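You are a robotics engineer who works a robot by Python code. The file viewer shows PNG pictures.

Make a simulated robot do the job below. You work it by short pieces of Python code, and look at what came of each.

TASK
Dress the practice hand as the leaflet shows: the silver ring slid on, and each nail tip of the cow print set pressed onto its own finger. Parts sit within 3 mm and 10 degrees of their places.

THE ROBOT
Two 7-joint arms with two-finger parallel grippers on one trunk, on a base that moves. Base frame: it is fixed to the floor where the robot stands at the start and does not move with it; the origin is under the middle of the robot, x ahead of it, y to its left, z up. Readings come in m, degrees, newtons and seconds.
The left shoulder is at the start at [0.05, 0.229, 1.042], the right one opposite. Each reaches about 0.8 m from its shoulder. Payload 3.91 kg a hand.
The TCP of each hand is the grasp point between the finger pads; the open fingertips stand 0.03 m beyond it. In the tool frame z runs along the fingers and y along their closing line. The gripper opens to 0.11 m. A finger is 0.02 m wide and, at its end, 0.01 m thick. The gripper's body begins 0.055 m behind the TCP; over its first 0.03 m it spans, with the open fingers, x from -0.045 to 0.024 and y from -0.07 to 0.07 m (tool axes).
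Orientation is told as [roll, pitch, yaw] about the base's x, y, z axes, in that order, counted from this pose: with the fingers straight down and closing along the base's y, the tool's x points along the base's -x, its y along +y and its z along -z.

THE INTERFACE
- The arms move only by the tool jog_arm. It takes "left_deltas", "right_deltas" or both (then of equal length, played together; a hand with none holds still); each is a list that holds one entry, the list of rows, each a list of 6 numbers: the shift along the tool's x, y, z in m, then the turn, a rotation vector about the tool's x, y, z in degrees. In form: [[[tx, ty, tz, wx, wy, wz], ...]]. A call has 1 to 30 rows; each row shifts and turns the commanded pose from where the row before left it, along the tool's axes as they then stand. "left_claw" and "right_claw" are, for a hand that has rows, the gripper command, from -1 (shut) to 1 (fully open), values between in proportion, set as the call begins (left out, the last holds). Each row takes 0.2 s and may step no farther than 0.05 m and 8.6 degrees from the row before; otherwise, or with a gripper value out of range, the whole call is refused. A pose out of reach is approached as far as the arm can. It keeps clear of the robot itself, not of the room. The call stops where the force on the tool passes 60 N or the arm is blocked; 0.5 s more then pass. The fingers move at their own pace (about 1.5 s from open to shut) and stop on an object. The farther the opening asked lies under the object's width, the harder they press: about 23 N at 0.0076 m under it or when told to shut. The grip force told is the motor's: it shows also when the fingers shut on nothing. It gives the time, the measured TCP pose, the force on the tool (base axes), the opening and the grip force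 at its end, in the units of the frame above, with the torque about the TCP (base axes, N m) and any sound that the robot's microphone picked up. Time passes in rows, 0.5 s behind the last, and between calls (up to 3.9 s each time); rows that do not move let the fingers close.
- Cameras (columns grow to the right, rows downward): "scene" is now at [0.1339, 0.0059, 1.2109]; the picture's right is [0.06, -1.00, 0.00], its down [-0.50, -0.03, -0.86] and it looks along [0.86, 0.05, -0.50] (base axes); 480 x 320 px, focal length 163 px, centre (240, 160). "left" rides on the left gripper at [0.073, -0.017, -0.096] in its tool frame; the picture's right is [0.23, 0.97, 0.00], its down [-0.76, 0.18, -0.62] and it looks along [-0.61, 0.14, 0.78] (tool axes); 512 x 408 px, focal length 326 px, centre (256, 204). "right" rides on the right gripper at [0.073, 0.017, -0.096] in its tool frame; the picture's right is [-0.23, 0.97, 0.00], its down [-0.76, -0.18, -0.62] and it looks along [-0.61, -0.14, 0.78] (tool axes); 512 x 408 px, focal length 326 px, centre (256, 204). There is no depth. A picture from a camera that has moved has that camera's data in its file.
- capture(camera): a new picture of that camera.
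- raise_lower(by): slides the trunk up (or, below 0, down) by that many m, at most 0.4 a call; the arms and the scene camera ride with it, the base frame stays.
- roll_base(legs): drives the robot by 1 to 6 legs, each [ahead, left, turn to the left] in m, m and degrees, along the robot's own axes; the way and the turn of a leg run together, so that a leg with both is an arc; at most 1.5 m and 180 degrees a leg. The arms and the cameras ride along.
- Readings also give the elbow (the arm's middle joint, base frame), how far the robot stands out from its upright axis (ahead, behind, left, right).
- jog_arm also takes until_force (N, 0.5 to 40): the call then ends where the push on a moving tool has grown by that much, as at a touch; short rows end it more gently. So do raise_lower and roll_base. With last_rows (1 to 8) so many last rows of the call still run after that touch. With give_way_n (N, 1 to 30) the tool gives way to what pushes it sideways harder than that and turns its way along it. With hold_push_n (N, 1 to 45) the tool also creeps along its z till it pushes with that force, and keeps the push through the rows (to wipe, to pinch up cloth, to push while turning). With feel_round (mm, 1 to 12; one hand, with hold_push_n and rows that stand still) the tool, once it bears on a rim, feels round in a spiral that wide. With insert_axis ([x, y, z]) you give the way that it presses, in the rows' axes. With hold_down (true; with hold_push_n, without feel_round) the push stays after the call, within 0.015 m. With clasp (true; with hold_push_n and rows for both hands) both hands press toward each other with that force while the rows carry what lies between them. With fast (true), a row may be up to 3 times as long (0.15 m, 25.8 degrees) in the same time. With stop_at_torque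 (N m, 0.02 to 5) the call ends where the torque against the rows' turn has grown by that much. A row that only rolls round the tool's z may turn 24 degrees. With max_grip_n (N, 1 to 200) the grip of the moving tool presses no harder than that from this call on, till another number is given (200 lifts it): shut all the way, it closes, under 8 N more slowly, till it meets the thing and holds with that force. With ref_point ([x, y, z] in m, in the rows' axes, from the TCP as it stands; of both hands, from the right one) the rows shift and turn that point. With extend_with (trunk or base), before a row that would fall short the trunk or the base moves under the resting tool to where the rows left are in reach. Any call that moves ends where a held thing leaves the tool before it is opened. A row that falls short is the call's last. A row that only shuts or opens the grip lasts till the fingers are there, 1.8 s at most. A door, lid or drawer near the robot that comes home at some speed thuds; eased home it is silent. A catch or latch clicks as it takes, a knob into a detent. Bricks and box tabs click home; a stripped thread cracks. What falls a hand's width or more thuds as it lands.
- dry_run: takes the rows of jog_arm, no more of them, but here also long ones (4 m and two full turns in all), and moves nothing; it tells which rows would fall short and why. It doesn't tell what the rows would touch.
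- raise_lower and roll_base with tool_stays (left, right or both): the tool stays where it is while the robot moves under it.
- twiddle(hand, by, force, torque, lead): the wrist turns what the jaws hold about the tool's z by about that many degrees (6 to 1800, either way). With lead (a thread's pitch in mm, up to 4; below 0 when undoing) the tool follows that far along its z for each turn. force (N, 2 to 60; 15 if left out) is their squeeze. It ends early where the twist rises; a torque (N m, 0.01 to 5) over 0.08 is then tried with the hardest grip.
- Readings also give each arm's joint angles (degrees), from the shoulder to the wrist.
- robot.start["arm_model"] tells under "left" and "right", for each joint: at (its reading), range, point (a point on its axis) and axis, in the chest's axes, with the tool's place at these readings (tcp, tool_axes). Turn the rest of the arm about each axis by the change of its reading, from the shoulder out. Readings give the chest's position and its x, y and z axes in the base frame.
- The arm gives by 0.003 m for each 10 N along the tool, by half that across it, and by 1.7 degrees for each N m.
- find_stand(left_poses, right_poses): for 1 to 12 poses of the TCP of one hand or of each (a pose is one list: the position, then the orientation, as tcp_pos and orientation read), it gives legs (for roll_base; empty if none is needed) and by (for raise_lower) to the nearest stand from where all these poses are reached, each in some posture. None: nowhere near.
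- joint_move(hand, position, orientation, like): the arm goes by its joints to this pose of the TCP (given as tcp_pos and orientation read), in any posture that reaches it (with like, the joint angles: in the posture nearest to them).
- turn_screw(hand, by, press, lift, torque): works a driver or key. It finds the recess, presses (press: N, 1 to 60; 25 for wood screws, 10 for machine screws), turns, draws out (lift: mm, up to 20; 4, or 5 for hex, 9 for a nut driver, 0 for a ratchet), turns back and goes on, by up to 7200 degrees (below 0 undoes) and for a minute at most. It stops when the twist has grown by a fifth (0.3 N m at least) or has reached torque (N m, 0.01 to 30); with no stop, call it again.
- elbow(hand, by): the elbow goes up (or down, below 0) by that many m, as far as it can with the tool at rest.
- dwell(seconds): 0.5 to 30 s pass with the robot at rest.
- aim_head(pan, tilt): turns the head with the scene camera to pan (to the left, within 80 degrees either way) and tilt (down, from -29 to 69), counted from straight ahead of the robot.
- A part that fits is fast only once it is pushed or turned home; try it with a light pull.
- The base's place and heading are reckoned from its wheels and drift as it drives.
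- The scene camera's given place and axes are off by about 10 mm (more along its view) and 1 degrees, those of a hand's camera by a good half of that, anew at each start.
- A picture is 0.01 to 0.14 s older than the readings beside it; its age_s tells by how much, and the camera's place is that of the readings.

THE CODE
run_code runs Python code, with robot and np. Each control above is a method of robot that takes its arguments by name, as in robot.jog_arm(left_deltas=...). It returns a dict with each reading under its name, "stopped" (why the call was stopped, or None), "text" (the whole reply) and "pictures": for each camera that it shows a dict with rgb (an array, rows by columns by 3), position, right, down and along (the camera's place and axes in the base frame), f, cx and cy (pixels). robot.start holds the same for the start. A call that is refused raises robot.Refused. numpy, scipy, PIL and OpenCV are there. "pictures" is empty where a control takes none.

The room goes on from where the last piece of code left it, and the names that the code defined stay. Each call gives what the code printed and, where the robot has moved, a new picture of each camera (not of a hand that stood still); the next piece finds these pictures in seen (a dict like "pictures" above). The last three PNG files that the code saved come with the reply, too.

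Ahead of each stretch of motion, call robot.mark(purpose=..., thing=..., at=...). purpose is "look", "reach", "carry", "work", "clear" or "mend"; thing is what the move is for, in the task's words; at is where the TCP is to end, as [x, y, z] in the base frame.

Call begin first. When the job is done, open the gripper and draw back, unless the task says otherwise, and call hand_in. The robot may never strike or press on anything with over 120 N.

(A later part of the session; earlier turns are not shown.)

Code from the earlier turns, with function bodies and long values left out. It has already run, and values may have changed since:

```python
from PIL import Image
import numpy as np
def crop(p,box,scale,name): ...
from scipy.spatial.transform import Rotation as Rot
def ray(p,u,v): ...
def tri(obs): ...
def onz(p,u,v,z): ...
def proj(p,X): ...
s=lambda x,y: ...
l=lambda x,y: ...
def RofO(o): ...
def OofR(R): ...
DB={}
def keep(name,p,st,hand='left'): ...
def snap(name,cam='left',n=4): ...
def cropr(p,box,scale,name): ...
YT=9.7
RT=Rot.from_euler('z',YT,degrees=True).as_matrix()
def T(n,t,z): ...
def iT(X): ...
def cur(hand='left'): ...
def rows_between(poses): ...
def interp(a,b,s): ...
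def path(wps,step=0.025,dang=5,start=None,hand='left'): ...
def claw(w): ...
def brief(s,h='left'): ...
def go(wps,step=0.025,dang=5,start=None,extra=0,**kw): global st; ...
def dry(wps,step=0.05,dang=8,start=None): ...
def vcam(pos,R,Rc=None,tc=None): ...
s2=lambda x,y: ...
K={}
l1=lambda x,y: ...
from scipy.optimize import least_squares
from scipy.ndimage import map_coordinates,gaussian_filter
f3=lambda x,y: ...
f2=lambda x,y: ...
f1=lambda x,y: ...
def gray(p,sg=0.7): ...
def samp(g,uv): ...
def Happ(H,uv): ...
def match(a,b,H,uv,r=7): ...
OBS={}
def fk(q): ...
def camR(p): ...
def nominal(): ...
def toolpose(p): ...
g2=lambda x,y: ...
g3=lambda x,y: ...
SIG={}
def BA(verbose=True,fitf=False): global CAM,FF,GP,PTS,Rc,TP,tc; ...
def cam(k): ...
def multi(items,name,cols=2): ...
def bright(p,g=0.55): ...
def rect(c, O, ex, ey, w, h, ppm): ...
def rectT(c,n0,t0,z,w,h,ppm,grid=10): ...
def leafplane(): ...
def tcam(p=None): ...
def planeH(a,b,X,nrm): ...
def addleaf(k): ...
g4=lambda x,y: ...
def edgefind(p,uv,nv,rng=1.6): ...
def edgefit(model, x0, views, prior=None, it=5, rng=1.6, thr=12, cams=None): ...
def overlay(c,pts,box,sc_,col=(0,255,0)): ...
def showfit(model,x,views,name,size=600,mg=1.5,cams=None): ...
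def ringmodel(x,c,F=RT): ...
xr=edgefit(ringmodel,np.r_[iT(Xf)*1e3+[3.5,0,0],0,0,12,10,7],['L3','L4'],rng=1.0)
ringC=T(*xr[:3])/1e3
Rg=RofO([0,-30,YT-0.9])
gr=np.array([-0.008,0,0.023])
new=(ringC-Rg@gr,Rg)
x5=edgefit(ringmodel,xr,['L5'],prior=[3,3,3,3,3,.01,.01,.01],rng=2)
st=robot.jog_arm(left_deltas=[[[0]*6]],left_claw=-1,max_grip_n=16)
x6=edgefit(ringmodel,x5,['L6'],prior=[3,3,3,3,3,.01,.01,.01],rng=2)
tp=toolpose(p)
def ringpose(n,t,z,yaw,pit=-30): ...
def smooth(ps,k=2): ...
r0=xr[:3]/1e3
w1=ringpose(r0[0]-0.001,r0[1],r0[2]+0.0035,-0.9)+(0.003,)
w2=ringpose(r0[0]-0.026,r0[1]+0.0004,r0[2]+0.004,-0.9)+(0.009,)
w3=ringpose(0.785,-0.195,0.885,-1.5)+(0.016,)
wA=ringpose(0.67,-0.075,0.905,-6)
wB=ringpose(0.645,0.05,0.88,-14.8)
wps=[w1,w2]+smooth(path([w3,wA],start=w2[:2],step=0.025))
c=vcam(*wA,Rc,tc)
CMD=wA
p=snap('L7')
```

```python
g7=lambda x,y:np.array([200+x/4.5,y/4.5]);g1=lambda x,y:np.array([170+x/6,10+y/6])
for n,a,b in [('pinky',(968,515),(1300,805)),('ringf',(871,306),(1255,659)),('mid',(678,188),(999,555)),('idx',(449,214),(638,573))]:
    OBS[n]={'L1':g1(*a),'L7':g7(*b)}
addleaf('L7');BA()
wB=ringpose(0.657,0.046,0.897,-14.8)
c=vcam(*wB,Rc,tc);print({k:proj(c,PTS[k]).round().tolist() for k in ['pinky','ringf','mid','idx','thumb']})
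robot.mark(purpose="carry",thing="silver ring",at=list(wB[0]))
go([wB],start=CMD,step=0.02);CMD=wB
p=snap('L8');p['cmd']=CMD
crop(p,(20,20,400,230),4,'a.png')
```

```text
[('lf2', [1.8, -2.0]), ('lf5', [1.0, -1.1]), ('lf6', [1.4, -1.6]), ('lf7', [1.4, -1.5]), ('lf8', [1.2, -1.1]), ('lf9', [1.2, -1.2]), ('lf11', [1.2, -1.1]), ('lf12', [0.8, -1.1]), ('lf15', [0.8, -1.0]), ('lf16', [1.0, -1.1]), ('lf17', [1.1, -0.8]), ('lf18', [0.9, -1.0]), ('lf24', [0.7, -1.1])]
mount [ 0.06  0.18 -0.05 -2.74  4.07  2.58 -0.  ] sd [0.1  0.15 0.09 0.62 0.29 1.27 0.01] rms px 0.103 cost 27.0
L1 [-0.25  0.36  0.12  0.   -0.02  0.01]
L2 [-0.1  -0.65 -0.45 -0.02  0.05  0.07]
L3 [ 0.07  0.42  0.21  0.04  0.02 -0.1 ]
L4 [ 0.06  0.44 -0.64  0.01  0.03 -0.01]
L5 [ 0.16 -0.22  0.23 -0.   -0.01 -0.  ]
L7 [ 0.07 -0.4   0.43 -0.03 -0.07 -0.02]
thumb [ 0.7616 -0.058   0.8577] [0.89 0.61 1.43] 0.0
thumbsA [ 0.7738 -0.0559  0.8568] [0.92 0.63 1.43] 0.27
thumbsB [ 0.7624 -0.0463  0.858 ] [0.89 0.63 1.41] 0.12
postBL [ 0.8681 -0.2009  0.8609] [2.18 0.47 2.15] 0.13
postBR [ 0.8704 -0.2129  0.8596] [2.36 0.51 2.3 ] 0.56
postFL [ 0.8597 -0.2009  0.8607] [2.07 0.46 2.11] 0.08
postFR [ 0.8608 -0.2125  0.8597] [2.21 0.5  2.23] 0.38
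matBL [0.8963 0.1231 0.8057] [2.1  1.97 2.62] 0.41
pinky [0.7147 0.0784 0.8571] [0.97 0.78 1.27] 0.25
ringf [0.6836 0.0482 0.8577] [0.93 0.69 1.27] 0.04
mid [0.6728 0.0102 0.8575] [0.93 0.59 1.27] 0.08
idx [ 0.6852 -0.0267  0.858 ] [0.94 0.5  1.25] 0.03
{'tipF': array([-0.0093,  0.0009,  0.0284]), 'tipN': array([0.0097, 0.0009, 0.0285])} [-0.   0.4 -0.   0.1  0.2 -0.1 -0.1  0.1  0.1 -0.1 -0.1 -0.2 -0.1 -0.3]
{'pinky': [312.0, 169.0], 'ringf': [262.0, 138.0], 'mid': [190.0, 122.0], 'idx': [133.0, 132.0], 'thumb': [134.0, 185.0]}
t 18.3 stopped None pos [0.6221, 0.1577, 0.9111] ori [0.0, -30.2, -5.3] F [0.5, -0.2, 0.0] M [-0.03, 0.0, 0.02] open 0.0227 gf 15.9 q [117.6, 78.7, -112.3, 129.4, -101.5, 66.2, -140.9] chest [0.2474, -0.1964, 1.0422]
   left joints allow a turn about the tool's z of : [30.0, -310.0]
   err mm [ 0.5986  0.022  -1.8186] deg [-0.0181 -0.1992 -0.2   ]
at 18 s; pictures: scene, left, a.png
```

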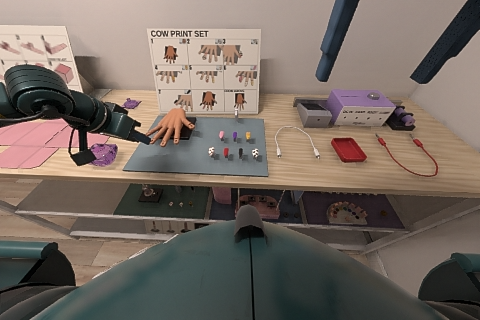

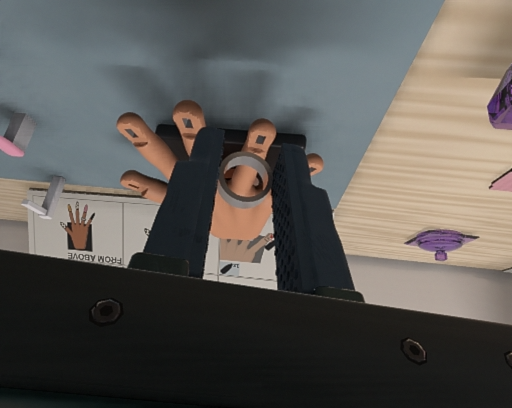

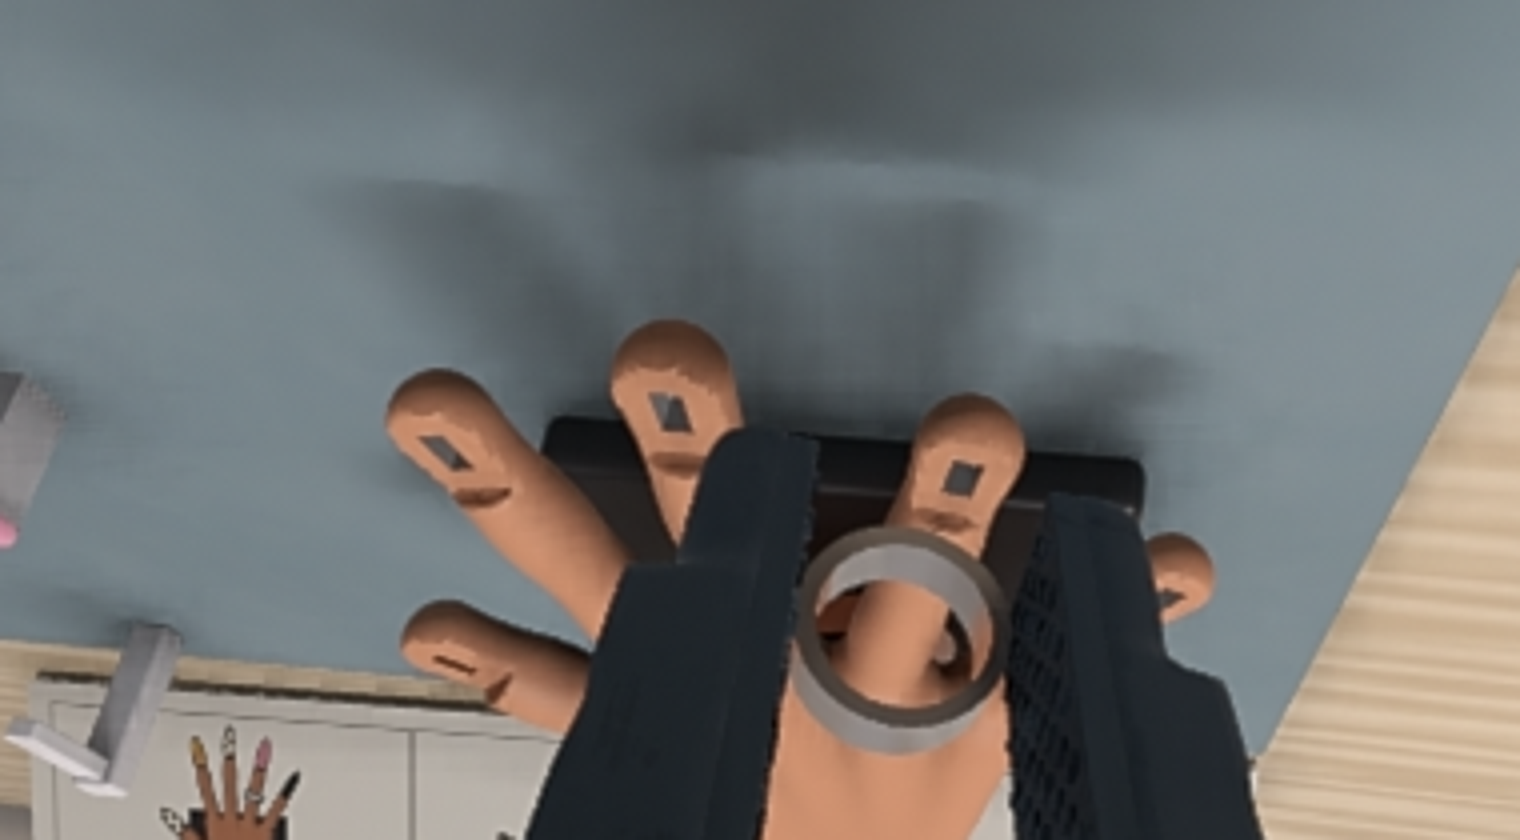

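```python
g8=lambda x,y:np.array([20+x/4,20+y/4])
for n,b in [('ringf',(964,478)),('mid',(670,412)),('idx',(445,453)),('thumb',(455,665))]:OBS[n]['L8']=g8(*b)
addleaf('L8');BA(False)
def slotmodel(x,c):
    C=T(*x[:3])/1e3;A=RT@Rot.from_euler('z',x[3],degrees=True).as_matrix();Lh,Wh=x[4]/2e3,x[5]/2e3
    X=[];Tn=[]
    for sg in(-1,1):
        for a in np.linspace(-.75,.75,10):X.append(C+A[:,0]*a*Lh+A[:,1]*sg*Wh);Tn.append(A[:,0])
        for a in np.linspace(-.55,.55,5):X.append(C+A[:,1]*a*Wh+A[:,0]*sg*Lh);Tn.append(A[:,1])
    return np.array(X),np.array(Tn),np.ones(len(X),bool)
SL={}
for n,yw,vs in [('pinky',-33,['L1','L7']),('ringf',-15,['L1','L7','L8']),('mid',-1,['L1','L7','L8']),('idx',12,['L1','L7','L8']),('thumb',50,['L1','L3','L8'])]:
    print(n,end=' ');SL[n]=edgefit(slotmodel,np.r_[iT(PTS[n])*1e3,yw,8,4],vs,rng=1.0)
def fingermodel(x,c):
    C=T(*x[:3])/1e3;a=(RT@Rot.from_euler('yz',[x[4],x[3]],degrees=True).as_matrix())[:,0]
    X=[];Tn=[];mk=[]
    v=c['position']-C;D=np.linalg.norm(v);v/=D;e1=np.cross(v,a);e1/=np.linalg.norm(e1);e2=np.cross(v,e1);e2*=-np.sign(e2@a);r=x[5]/1e3
    for th in np.linspace(0.1,np.pi-.1,20):
        X.append(C+v*r*r/D+r*(np.cos(th)*e1+np.sin(th)*e2));Tn.append(-np.sin(th)*e1+np.cos(th)*e2);mk.append(True)
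    for s_ in np.arange(2,56,2):
        r=np.interp(s_,[0,12,26,40,56],x[5:10])/1e3
        for sg in(-1,1):X.append(C+a*s_/1e3+sg*r*e1);Tn.append(a);mk.append(s_<c.get('smax',99))
    return np.array(X),np.array(Tn),np.array(mk)
cs=[cam(k) for k in['L1','L7','L8']];cs[2]['smax']=12;cs[1]['smax']=50
xf=edgefit(fingermodel,np.r_[SL['ringf'][:3]-[1.5,-0.4,4.5],-15,0,7.3,7.3,7.8,7.8,8],None,cams=cs,rng=2)
showfit(fingermodel,xf,None,'a.png',cams=cs,size=520,mg=1.3)
ct=tcam(DB['L8']);Ft=RofO([0,-30,0]).T
rm=lambda x,c:ringmodel(x,c,Ft)
xh=edgefit(rm,np.r_[Ft.T@np.array([-7.9,0,22.5]),0,0,xr[5:]],None,cams=[ct],prior=[3,3,3,3,3,.01,.01,.01]);print(Ft@xh[:3])
for k in ['L4','L5','L7','L8']:print(k,iT(TP[k][0]-DB[k]['cmd'][0])*1e3,iT(TP[k][0]-fk(DB[k]['q'])[0])*1e3,Rot.from_matrix(TP[k][1]@DB[k]['cmd'][1].T).as_rotvec(degrees=True))
```

```text
[('lf4', [-0.3, -0.3]), ('lf5', [-0.4, -0.1]), ('lf6', [-0.5, -0.0]), ('lf7', [-0.5, -0.1]), ('lf8', [-0.5, -0.0]), ('lf9', [-0.5, -0.2]), ('lf10', [-0.5, -0.0]), ('lf11', [-0.5, -0.1]), ('lf19', [-0.4, -0.1]), ('lf21', [-0.4, -0.2])]
mount [ 0.07  0.2  -0.07 -2.78  4.04  2.53 -0.  ] sd [0.09 0.13 0.08 0.62 0.27 1.23 0.01] rms px 0.102 cost 28.6
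pinky fit [715.05  78.54 856.91 -32.17   8.09   2.8 ] sd [0.21 0.18 0.19 4.1  0.21 0.33] medpx 0.205 [30, 30]
ringf fit [683.62  48.01 857.66 -15.47   8.13   4.23] sd [0.13 0.06 0.1  1.55 0.18 0.11] medpx 0.095 [30, 30, 30]
mid fit [672.59   9.88 857.64  -2.09   8.27   4.3 ] sd [0.11 0.05 0.07 1.37 0.18 0.1 ] medpx 0.095 [30, 30, 30]
idx fit [685.43 -26.77 857.67  11.57   8.15   4.22] sd [0.12 0.05 0.08 1.48 0.2  0.1 ] medpx 0.095 [30, 30, 30]
thumb fit [761.56 -57.99 857.54  45.97   8.22   4.24] sd [0.09 0.09 0.1  1.71 0.2  0.12] medpx 0.1 [30, 30, 29]
fit [682.06  49.08 853.22 -14.75  -0.31   6.97   6.28   7.9    6.21   7.09] sd [0.23 0.16 0.2  0.38 0.65 0.12 0.13 0.15 0.24 0.36] medpx 0.425 [74, 56, 28]
fit [ 17.85   0.   -15.41  -0.34  -0.06  11.56   9.33   8.08] sd [0.35 0.07 0.18 0.72 0.51 0.01 0.01 0.01] medpx 0.1 [110]
[-7.7523  0.0008 22.2687]
L4 [ 0.1948 -0.1167  1.6434] [ 0.3328 -0.4311 -1.1131] [ 0.0573  0.0548 -0.0146]
L5 [ 0.5473  0.4676 -1.4107] [ 0.4072  0.3691 -1.4332] [0.0217 0.0288 0.2953]
L7 [ 0.1493  0.9755 -0.8715] [ 0.6382  0.6939 -1.1397] [-0.049  -0.0757 -0.0511]
L8 [ 0.461   0.4243 -1.6395] [ 1.1975  0.1267 -1.1127] [ 0.0749 -0.1741 -0.1764]
at 18 s; pictures: a.png
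```

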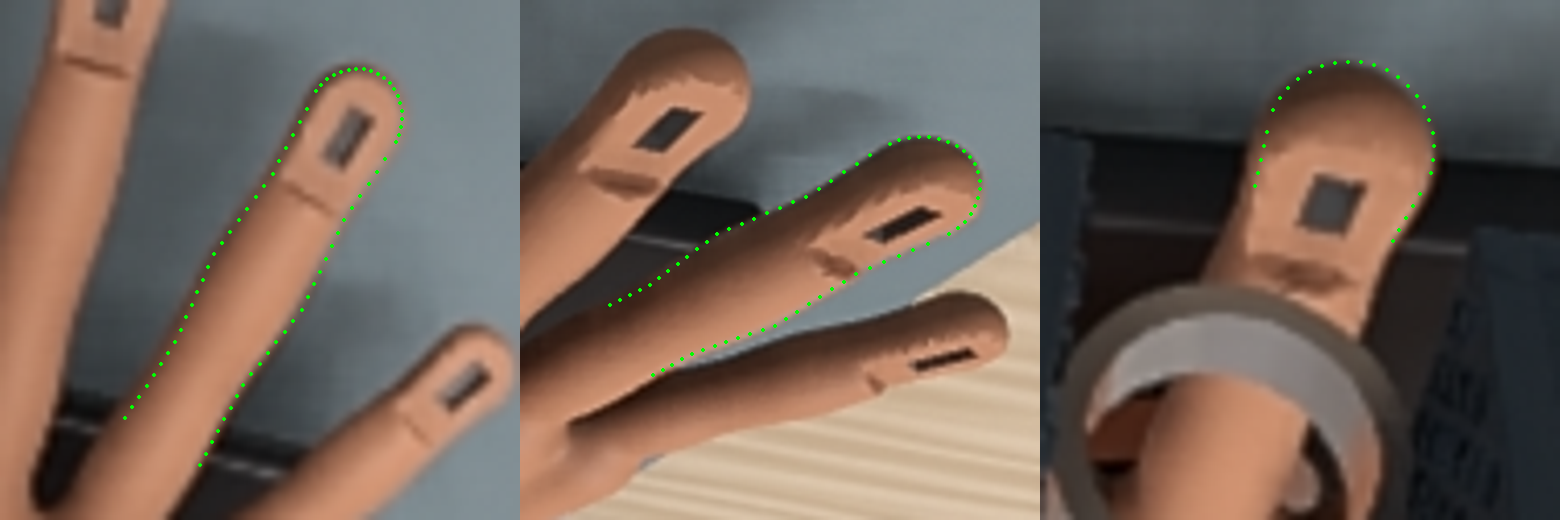

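```python
def skin(c):
    c=dict(c);im=c['rgb'].astype(float);v=np.clip(((im[...,0]-im[...,2])/(im[...,0]+im[...,2]+25)+0.12)/0.32,0,1)*255
    c['rgb']=np.repeat(v[...,None],3,2).astype(np.uint8);return c
cs2=[skin(c) for c in cs]
xf=edgefit(fingermodel,np.r_[SL['ringf'][:3]-[1.5,-0.4,4.5],-15,0,7.3,7.3,7.8,7.8,8],None,cams=cs2,rng=2)
showfit(fingermodel,xf,None,'a.png',cams=cs2,size=520,mg=1.3)
showfit(fingermodel,xf,None,'b.png',cams=cs,size=520,mg=1.3)
rectT(cam('L1'),0.715,0.04,0.8535,100,100,11,5).save('c.png')
```

```text
fit [681.83  48.67 854.33 -14.42   1.51   7.39   6.6    8.19   7.47   9.54] sd [0.22 0.1  0.13 0.31 0.42 0.15 0.13 0.16 0.17 0.38] medpx 0.185 [74, 60, 22]
at 18 s; pictures: a.png, b.png, c.png
```

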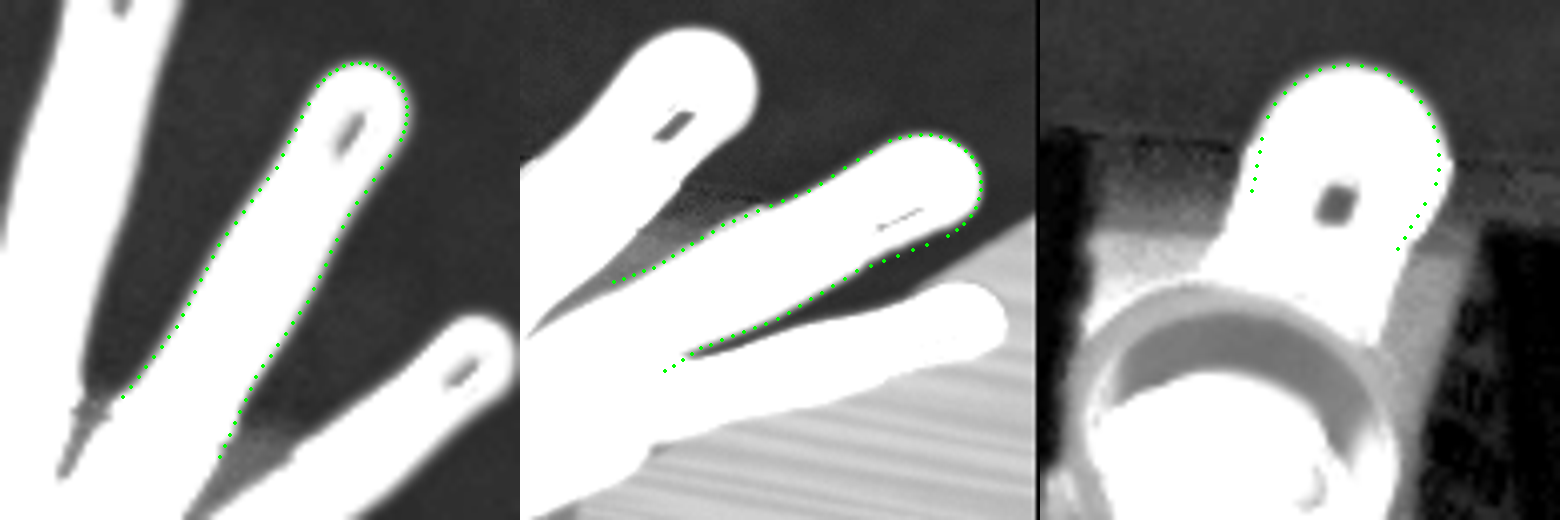

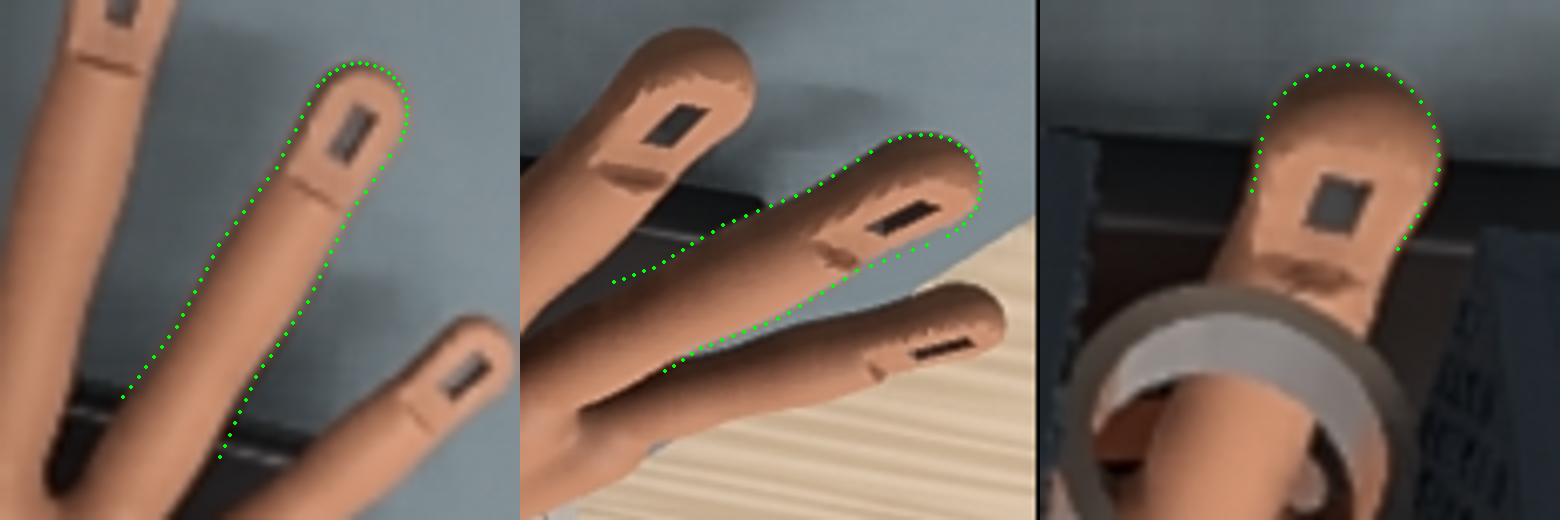

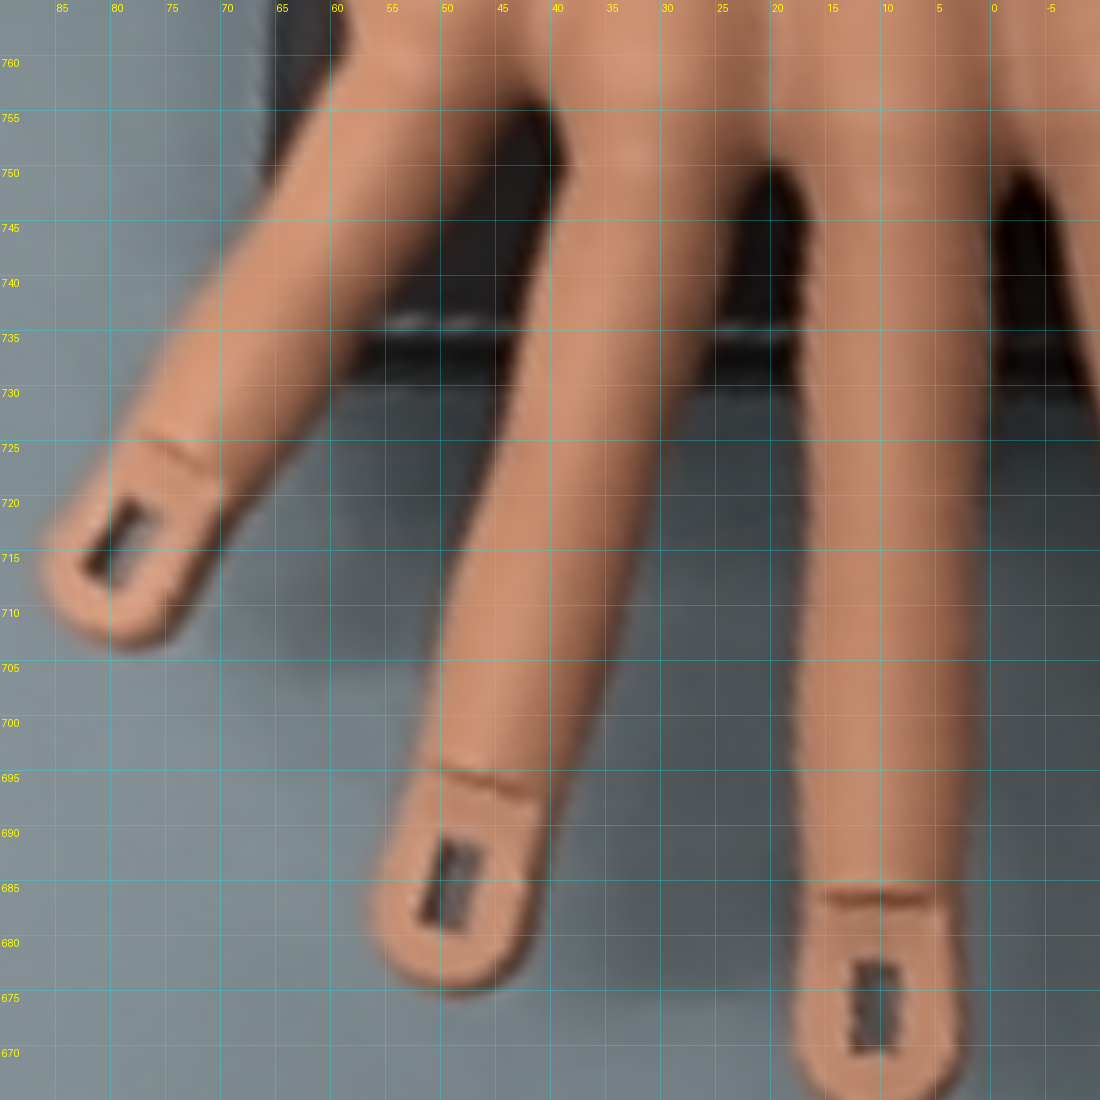

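```python
gr=np.array([-0.00775,0,0.0223])
CMD=(CMD[0]+T(0.0004,0.0005,-0.001),CMD[1])
fy=-14.9;fa=np.array([np.cos(np.radians(fy)),np.sin(np.radians(fy)),0]);fl=np.array([-fa[1],fa[0],0]);F0=np.array([683.6,48.1,853.6])
def ringat(s_,l=0,dz=0): return ringpose(*((F0+fa*s_+fl*l+[0,0,dz])/1e3),fy+0.2)
new=ringat(-18)
robot.mark(purpose="carry",thing="silver ring",at=list(new[0]))
go([ringat(-25,-2,16)+(0.014,),ringat(-23,0,3)+(0.007,),new+(0.003,)],start=CMD);CMD=new
p=snap('L9');p['cmd']=CMD
addleaf('L9')
c=cam('L9')
pts=np.vstack([slotmodel(SL[k],c)[0] for k in SL]+[fingermodel(xf,c)[0][:20]])
overlay(c,pts,(80,110,360,270),5).save('a.png')
```

```text
t 19.7 stopped None pos [0.6291, 0.1661, 0.8688] ori [0.0, -30.1, -5.3] F [1.2, 0.4, -0.5] M [0.0, -0.04, -0.01] open 0.0227 gf 15.3 q [111.5, 78.2, -115.0, 127.4, -107.9, 60.0, -140.2] chest [0.2474, -0.1963, 1.0422]
   left joints allow a turn about the tool's z of : [30.0, -310.0]
   err mm [-0.9029  0.3202 -0.2374] deg [-0.009  -0.0996 -0.3   ]
[('lf8', [-0.3, -0.2]), ('lf9', [-0.3, -0.2]), ('lf10', [-0.5, -0.2]), ('lf11', [-0.5, -0.2]), ('lf20', [0.3, -0.4])]
at 20 s; pictures: scene, left, a.png
```

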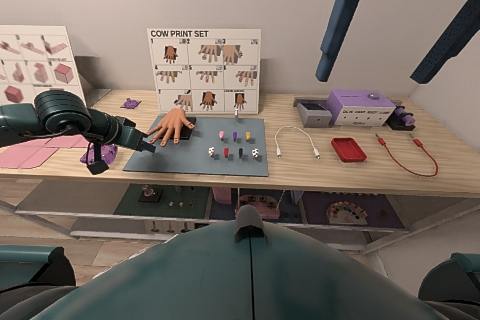

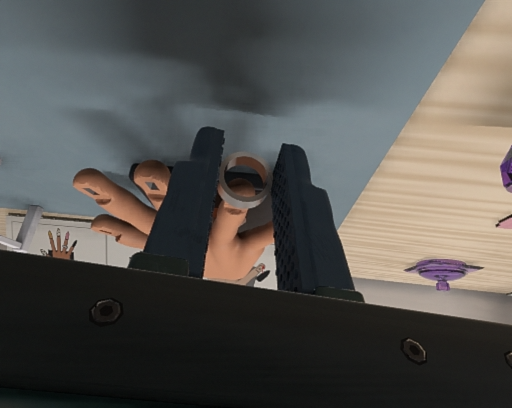

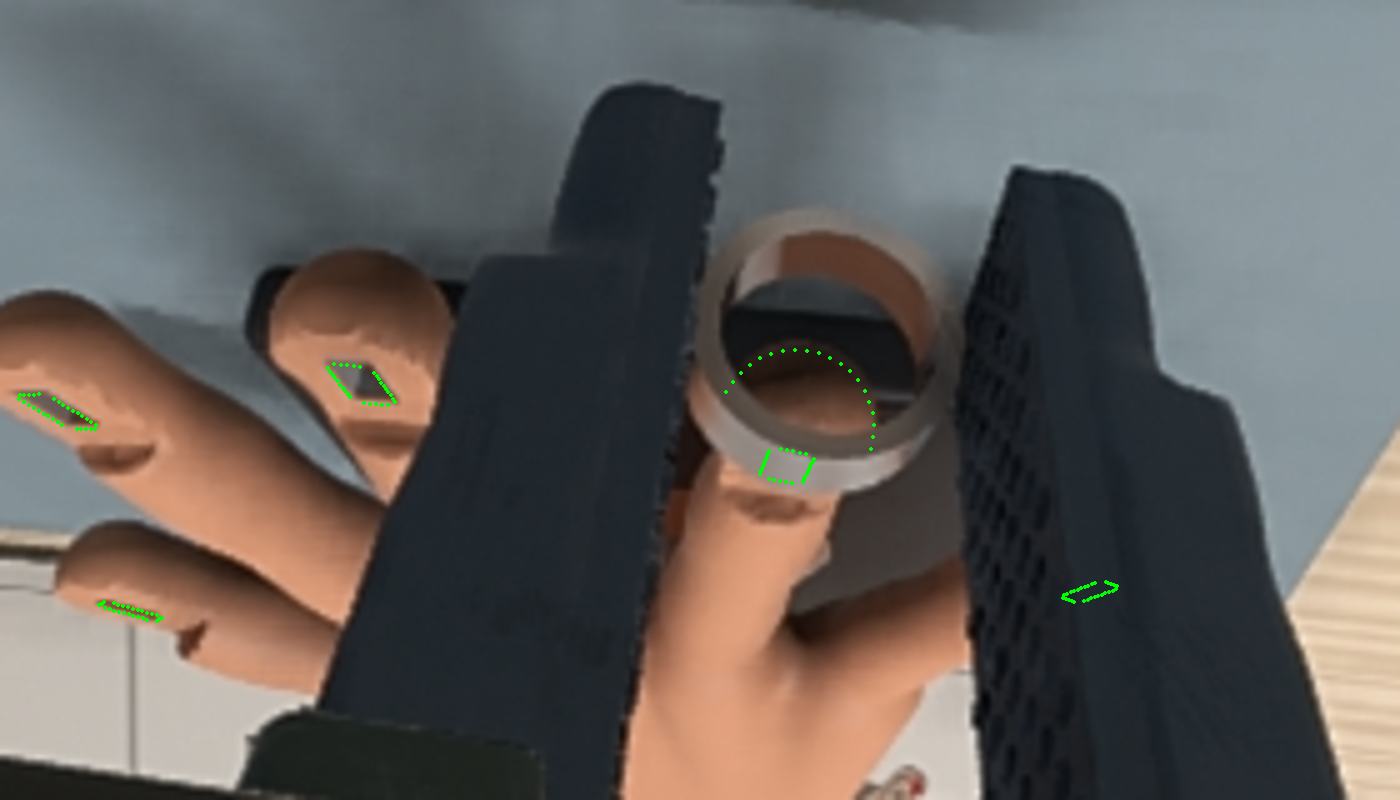

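```python
def slotuv(k,n):
    c=cam(k);X,Tn,_=slotmodel(SL[n],c);uv=proj(c,X);tv=proj(c,X+Tn*1e-4)-uv;tv/=np.linalg.norm(tv,axis=1)[:,None];nv=tv[:,::-1]*[1,-1]
    u0=proj(c,T(*SL[n][:3])/1e3);nv*=np.sign(((uv-u0)*nv).sum(1))[:,None]
    g=gaussian_filter(c['rgb'][...,0].astype(float),0.6)
    sc_=lambda d:(samp(g,uv+d+nv*.7)-samp(g,uv+d-nv*.7)).mean()
    d=np.array(max(((i,j) for i in np.arange(-5,5.1,.5) for j in np.arange(-5,5.1,.5)),key=lambda d:sc_(np.array(d))))
    cr={'rgb':np.repeat(c['rgb'][...,:1],3,2)}
    for _ in range(3):
        e,w=edgefind(cr,uv+d,nv,1.0);ok=w>8
        if ok.sum()<10:return u0,d,0
        d=d+np.linalg.lstsq(nv[ok],((e-uv-d)*nv).sum(1)[ok],rcond=None)[0]
    return u0+d,d,sc_(d)
def addslots(k,ns):
    for n in ns:
        uv,d,q=slotuv(k,n);print(k,n,d.round(2),round(q,1));OBS[n][k]=uv;SIG[n]=0.2
def syncSL():
    for n in SL:SL[n][:3]=iT(PTS[n])*1e3;print(n,SL[n].round(2))
for n,yw in dict(pinky=-33,ringf=-15,mid=-1,idx=13,thumb=47).items():SL[n][3:]=[yw,8.2,4.2]
SL['pinky'][:3]=[714.6,78.2,857.6]
addslots('L9',['mid','idx']);addslots('L8',['ringf','mid','idx']);addslots('L7',['ringf','mid','idx','pinky']);addslots('L1',list(SL));addslots('L3',['thumb'])
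BA(False);syncSL()
F0=SL['ringf'][:3]+[0,0.05,-4.0]
def ringnow(k):
    P,R=TP[k] if k in TP else toolpose(DB[k]);d=iT(P+R@gr)*1e3-F0;return np.array([d@fa,d@fl,d[2]]).round(2),OofR(R)
print(ringnow('L9'),iT(TP['L9'][0]-CMD[0])*1e3,iT(TP['L9'][0]-fk(DB['L9']['q'])[0])*1e3)
```

```text
L9 mid [-0.14 -0.93] 57.2
L9 idx [-0.46 -0.84] 55.4
L8 ringf [-0.03  0.18] 68.3
L8 mid [-0.02  0.02] 59.2
L8 idx [ 0.04 -0.03] 58.9
L7 ringf [-0.05 -0.06] 81.3
L7 mid [ 0.03 -0.01] 79.0
L7 idx [-0.08  0.13] 74.3
L7 pinky [-0.46 -0.56] 73.6
L1 pinky [-0.35 -0.42] 57.6
L1 ringf [ 0.02 -0.08] 56.7
L1 mid [-0.02  0.04] 53.8
L1 idx [ 0.03 -0.1 ] 49.5
L1 thumb [ 0.   -0.06] 51.2
L3 thumb [-0.01  0.09] 80.7
mount [ 0.06  0.22 -0.1  -2.81  3.99  2.5  -0.  ] sd [0.09 0.12 0.08 0.61 0.26 1.2  0.01] rms px 0.097 cost 29.3
pinky [714.18  77.77 857.34 -33.     8.2    4.2 ]
ringf [683.46  48.02 857.61 -15.     8.2    4.2 ]
mid [672.46   9.91 857.56  -1.     8.2    4.2 ]
idx [685.31 -26.77 857.62  13.     8.2    4.2 ]
thumb [761.55 -57.93 857.4   47.     8.2    4.2 ]
(array([-18.16,  -0.1 ,   0.49]), array([  0.0265, -30.0933,  -5.2611])) [-0.322  -0.0072  0.4758] [ 0.4051  0.0661 -0.6266]
at 20 s; pictures: none, as the robot has not moved
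```

```python
CMD=(CMD[0]+T(-0.0002,0,0.0004),CMD[1])
new=ringat(35)
robot.mark(purpose="work",thing="silver ring",at=list(new[0]))
go([new],start=CMD,step=0.003,until_force=3.5);CMD=new
p=snap('L10');p['cmd']=CMD
print(ringnow('L10'))
xh2=edgefit(rm,xh,None,cams=[tcam(p)],prior=[3,3,3,3,3,.01,.01,.01])
c=cam('L10')
overlay(c,np.vstack([slotmodel(SL[k],c)[0] for k in SL]),(60,70,400,280),4.2).save('a.png')
```

```text
t 23.7 stopped None pos [0.6814, 0.1618, 0.868] ori [-0.1, -30.1, -5.3] F [0.0, 0.5, -0.5] M [0.02, -0.01, 0.0] open 0.0227 gf 15.3 q [111.0, 68.0, -116.2, 117.1, -105.1, 56.1, -140.2] chest [0.2474, -0.1963, 1.0421]
   left joints allow a turn about the tool's z of : [30.0, -310.0]
   err mm [-1.2516  0.8766 -1.0502] deg [-0.0952 -0.0918 -0.3501]
(array([34.34,  0.65, -0.85]), array([ -0.0005, -30.1059,  -5.2983]))
fit [ 17.88  -0.03 -15.38  -0.7   -0.6   11.56   9.33   8.08] sd [0.57 0.08 0.23 0.7  0.64 0.01 0.01 0.01] medpx 0.195 [83]
at 24 s; pictures: scene, left, a.png
```

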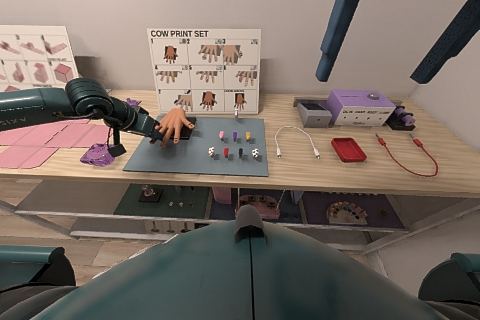

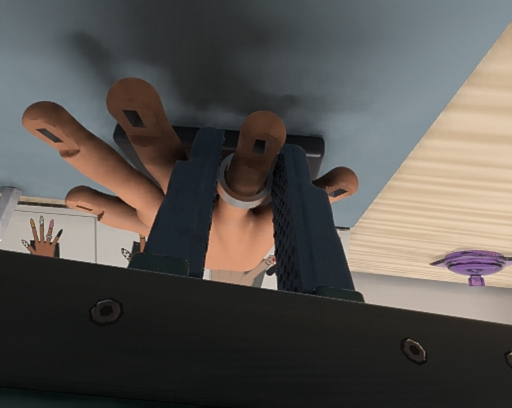

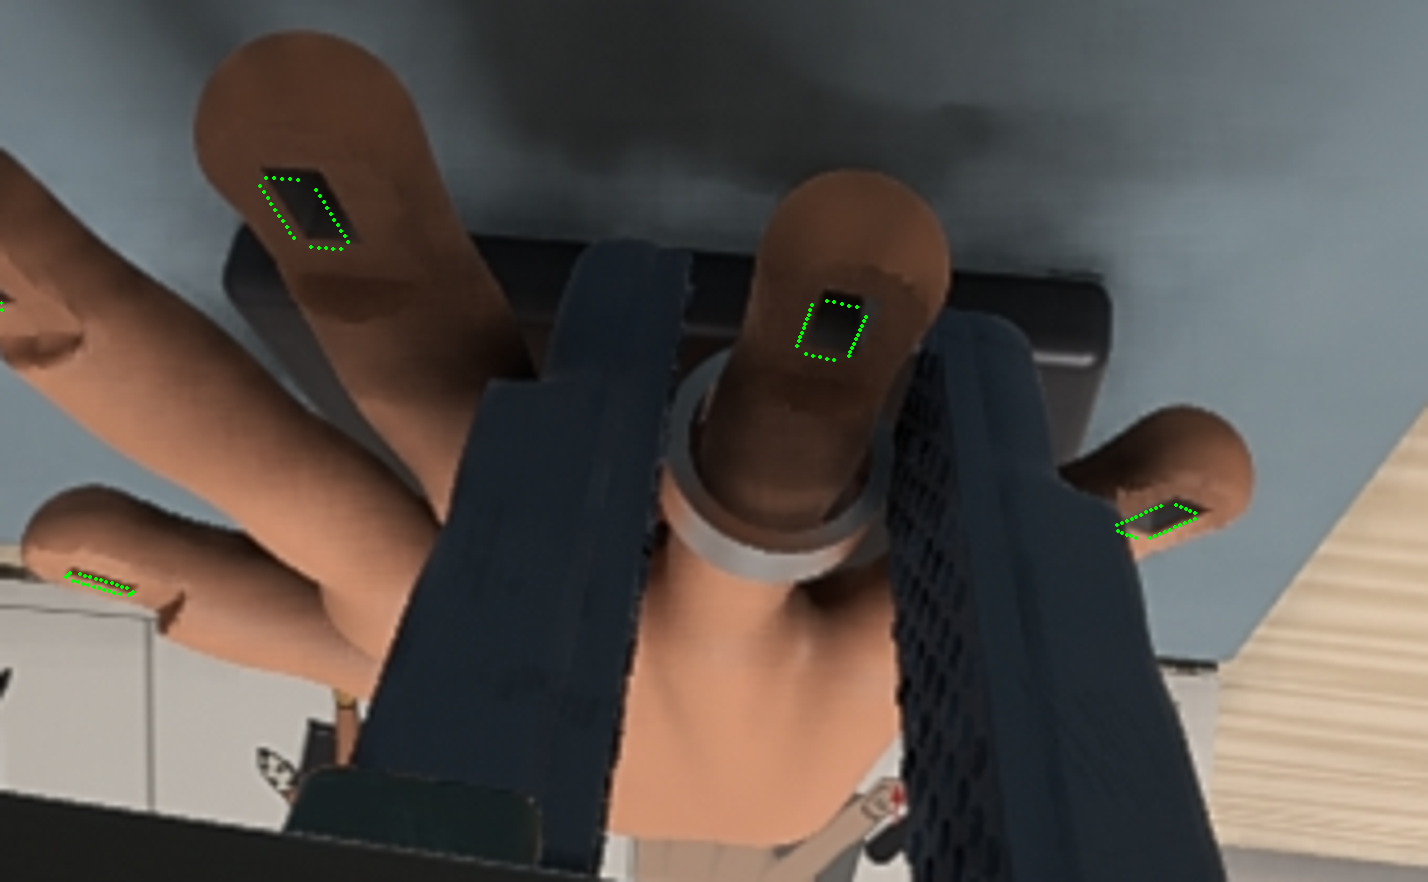

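```python
addleaf('L10');addslots('L10',['ringf','mid','idx','pinky']);BA(False);syncSL()
F0=SL['ringf'][:3]+[0,0.05,-4.0]
print(ringnow('L10'),iT(TP['L10'][0]-CMD[0])*1e3,iT(TP['L10'][0]-fk(DB['L10']['q'])[0])*1e3)
CMD=(TP['L10'][0],CMD[1])
new=ringat(42)
robot.mark(purpose="work",thing="silver ring",at=list(new[0]))
go([new],start=CMD,step=0.001,until_force=4,extra=3);CMD=new
p=snap('L11');p['cmd']=CMD
def locate(k,ns,leaf=True):
    # tool pose relative to the hand's slots, with the readings as a prior
    p=DB[k];P,R=toolpose(p);TP.pop(k,None);ob=[]
    for n in ns:
        uv,d,q=slotuv(k,n)
        if q>8:ob.append((T(*SL[n][:3])/1e3,uv))
    def res(x):
        c=vcam(P+x[:3]/1e3,Rot.from_rotvec(x[3:],degrees=True).as_matrix()@R,Rc,tc)
        return np.r_[np.concatenate([(proj(c,X)-uv)/0.2 for X,uv in ob]),x[:3]/0.7,x[3:]/0.08]
    o=least_squares(res,np.zeros(6),loss='soft_l1');x=o.x
    TP[k]=(P+x[:3]/1e3,Rot.from_rotvec(x[3:],degrees=True).as_matrix()@R);print('locate',k,iT(x[:3]).round(2),x[3:].round(2),(o.fun[:-6]*.2).round(1),'vs fk',(iT(TP[k][0]-fk(p['q'])[0])*1e3).round(2))
locate('L11',['ringf','mid','idx','pinky'])
print(ringnow('L11'))
xh2=edgefit(rm,xh,None,cams=[tcam(p)],prior=[3,3,3,3,3,.01,.01,.01])
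c=cam('L11')
overlay(c,np.vstack([slotmodel(SL[k],c)[0] for k in SL]),(60,50,400,260),4.2).save('a.png')
```

```text
[('lf7', [0.2, -0.4]), ('lf8', [0.2, -0.5]), ('lf9', [0.0, -0.4]), ('lf10', [0.2, -0.5]), ('lf11', [0.2, -0.5]), ('lf14', [0.3, -0.4])]
L10 ringf [ 2.09 -1.99] 14.5
L10 mid [ 1.89 -2.11] 25.0
L10 idx [ 1.43 -1.89] 55.2
L10 pinky [ 1.88 -1.26] 50.0
mount [ 0.04  0.24 -0.12 -2.87  3.93  2.54 -0.  ] sd [0.08 0.11 0.07 0.61 0.25 1.2  0.01] rms px 0.094 cost 31.1
pinky [714.17  77.97 857.19 -33.     8.2    4.2 ]
ringf [683.42  48.16 857.43 -15.     8.2    4.2 ]
mid [672.45  10.03 857.39  -1.     8.2    4.2 ]
idx [685.33 -26.67 857.42  13.     8.2    4.2 ]
thumb [761.59 -57.82 857.2   47.     8.2    4.2 ]
(array([34.82,  0.17, -0.28]), array([ -0.0107, -30.0907,  -5.2601])) [-0.1702  0.4362 -0.4902] [ 0.6377  0.5257 -1.0808]
t 26.1 stopped None pos [0.6884, 0.1611, 0.8684] ori [0.0, -30.1, -5.3] F [-1.5, 2.6, -0.3] M [0.01, 0.02, -0.02] open 0.0227 gf 15.1 q [110.6, 67.0, -116.0, 115.8, -104.8, 55.9, -140.4] chest [0.2471, -0.1962, 1.0421]
   left_mean force : [-2.15, 1.47, -0.15]
   right_mean force : [-0.1, -0.23, 0.15]
   left joints allow a turn about the tool's z of : [30.0, -310.0]
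   err mm [-1.1587  0.6803 -0.4635] deg [-0.009  -0.0996 -0.3   ]
locate L11 [ 0.27  1.17 -0.44] [-0.01  0.    0.01] [ 0.   0.1 -0.  -0.   0.   0.  -0.  -0.1] vs fk [ 0.54  0.17 -0.76]
(array([40.55,  0.95, -0.49]), array([  0.0667, -30.0671,  -5.2763]))
fit [ 17.95   0.   -15.43  -0.36  -0.61  11.56   9.33   8.08] sd [0.57 0.08 0.23 0.69 0.66 0.01 0.01 0.01] medpx 0.19 [82]
at 26 s; pictures: scene, left, a.png
```

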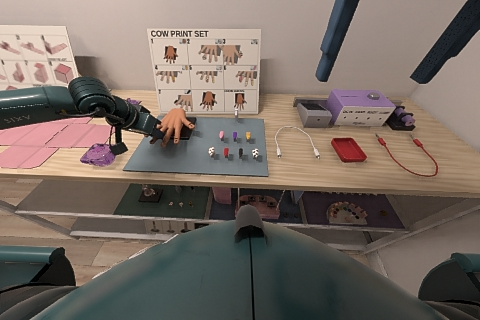

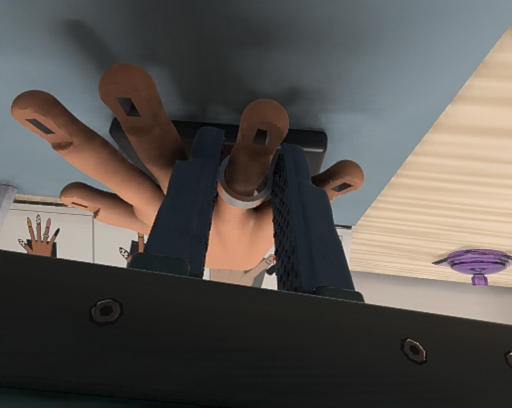

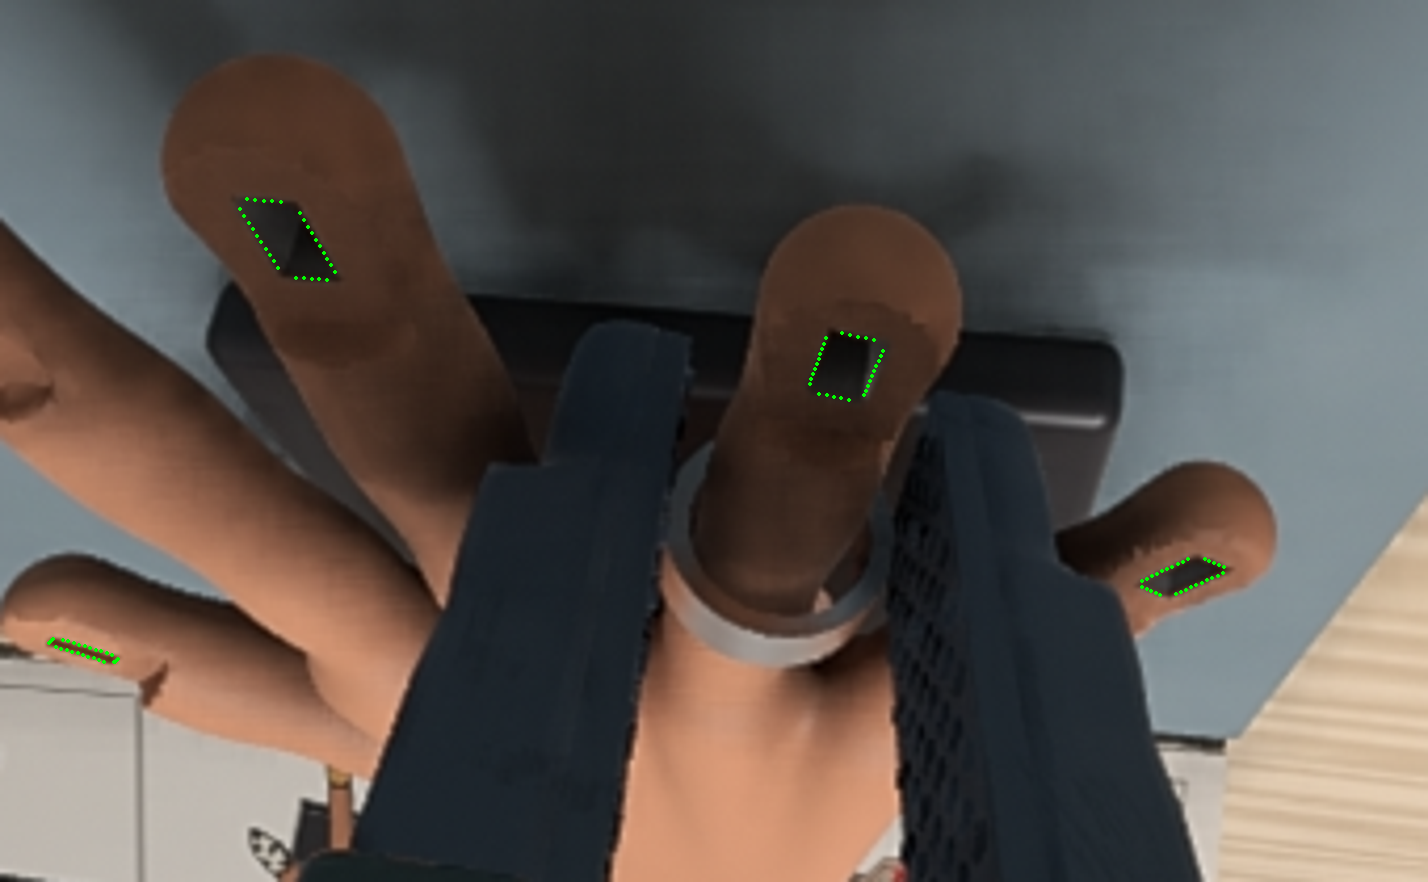

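```python
new=ringat(43.5,0.5)
robot.mark(purpose="work",thing="silver ring",at=list(new[0]))
go([new],start=CMD,step=0.0006,until_force=5,extra=3);CMD=new
p=snap('L12');p['cmd']=CMD
locate('L12',['ringf','mid','idx','pinky'])
print(ringnow('L12'))
xh2=edgefit(rm,xh,None,cams=[tcam(p)],prior=[3,3,3,3,3,.01,.01,.01])
```

```text
t 27.5 stopped None pos [0.6887, 0.1611, 0.8684] ori [0.1, -29.9, -5.2] F [-5.2, 0.0, 0.3] M [0.0, 0.1, 0.01] open 0.0227 gf 15.4 q [110.6, 66.9, -116.0, 115.6, -104.5, 55.9, -140.7] chest [0.2469, -0.1964, 1.0421]
   left_mean force : [-5.35, -0.36, -0.15]
   right_mean force : [0.06, 0.51, 0.18]
   left joints allow a turn about the tool's z of : [30.0, -310.0]
   err mm [-2.3979  0.3183 -0.4635] deg [ 0.0952  0.0919 -0.1501]
locate L12 [-0.57  0.05  0.26] [ 0.  0. -0.] [-0.3  0.1  0.2 -0.  -0.1 -0.   0.1 -0. ] vs fk [ 0.37  0.09 -0.7 ]
(array([40.73,  0.93, -0.58]), array([  0.0751, -29.8801,  -5.2531]))
fit [ 18.21   0.03 -15.51  -0.34  -0.77  11.56   9.33   8.08] sd [0.65 0.09 0.26 0.68 0.67 0.01 0.01 0.01] medpx 0.105 [80]
at 28 s; pictures: scene
```

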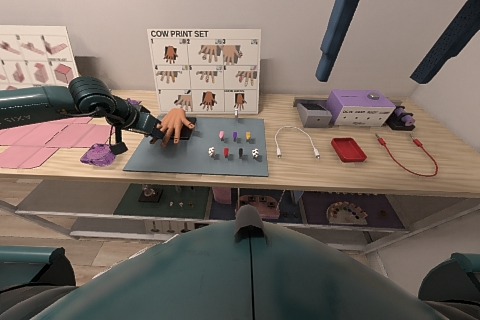

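```python
multi([(bright(DB[k],0.7),(195,125,315,225),6) for k in ['L9','L10','L11','L12']],'a.png')
for k in ['L7','L8','L9','L10','L11','L12']:
    c=tcam(DB[k]);X,Tn,mk=rm(xh,c);uv=proj(c,X);tv=proj(c,X+Tn*1e-4)-uv;tv/=np.linalg.norm(tv,axis=1)[:,None];nv=tv[:,::-1]*[1,-1]
    e,w=edgefind(c,uv,nv,1.2);d=((e-uv)*nv).sum(1)
    print(k,d[96+8:96+17].round(1),d[48+8:48+17].round(1))
m,nrm,ex,ey=leafplane()
Image.fromarray(np.hstack([rect(cam(k),PTS['lf22'],ex,ey,100,80,7.5) for k in('L1','L2')])).save('b.png')
Image.fromarray(np.hstack([rect(cam(k),PTS['lf18']+ex*0.012-ey*0.005,ex,ey,90,80,8) for k in('L3','L6')])).save('c.png')
```

```text
L7 [-0.2 -0.1  0.2  0.2 -0.2  1.2 -0.4  0.2 -0.1] [-1.2 -0.3 -0.1 -0.9 -0.5 -0.6 -0.3 -1.2 -0.3]
L8 [ 0.1 -0.2  0.   0.2 -0.2  0.   0.2  0.3 -0.1] [ 0.2  0.   0.2  0.2 -0.1  0.3  0.4  0.   0.2]
L9 [ 0.2  0.  -0.1 -0.2  1.2  1.2  0.1  0.5  0.1] [ 0.1 -0.1  0.2  0.2 -0.2  0.3 -1.2 -0.5 -0.2]
L10 [ 0.4  0.2  0.   0.2 -0.2 -0.1  0.   0.2  0.1] [ 0.  -0.3  0.1  0.1 -0.3  0.1  0.1 -0.2  0. ]
L11 [ 0.3  0.   0.3  0.2 -0.2 -0.1  0.   0.3 -0.1] [ 0.2 -0.3  0.1  0.  -0.4  0.1  0.2 -0.2  0. ]
L12 [ 0.3  0.   0.4  0.2 -0.2 -0.1  0.   0.3  0. ] [ 0.1 -0.3  0.1  0.  -0.4  0.   0.2 -0.2  0. ]
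at 28 s; pictures: a.png, b.png, c.png
```

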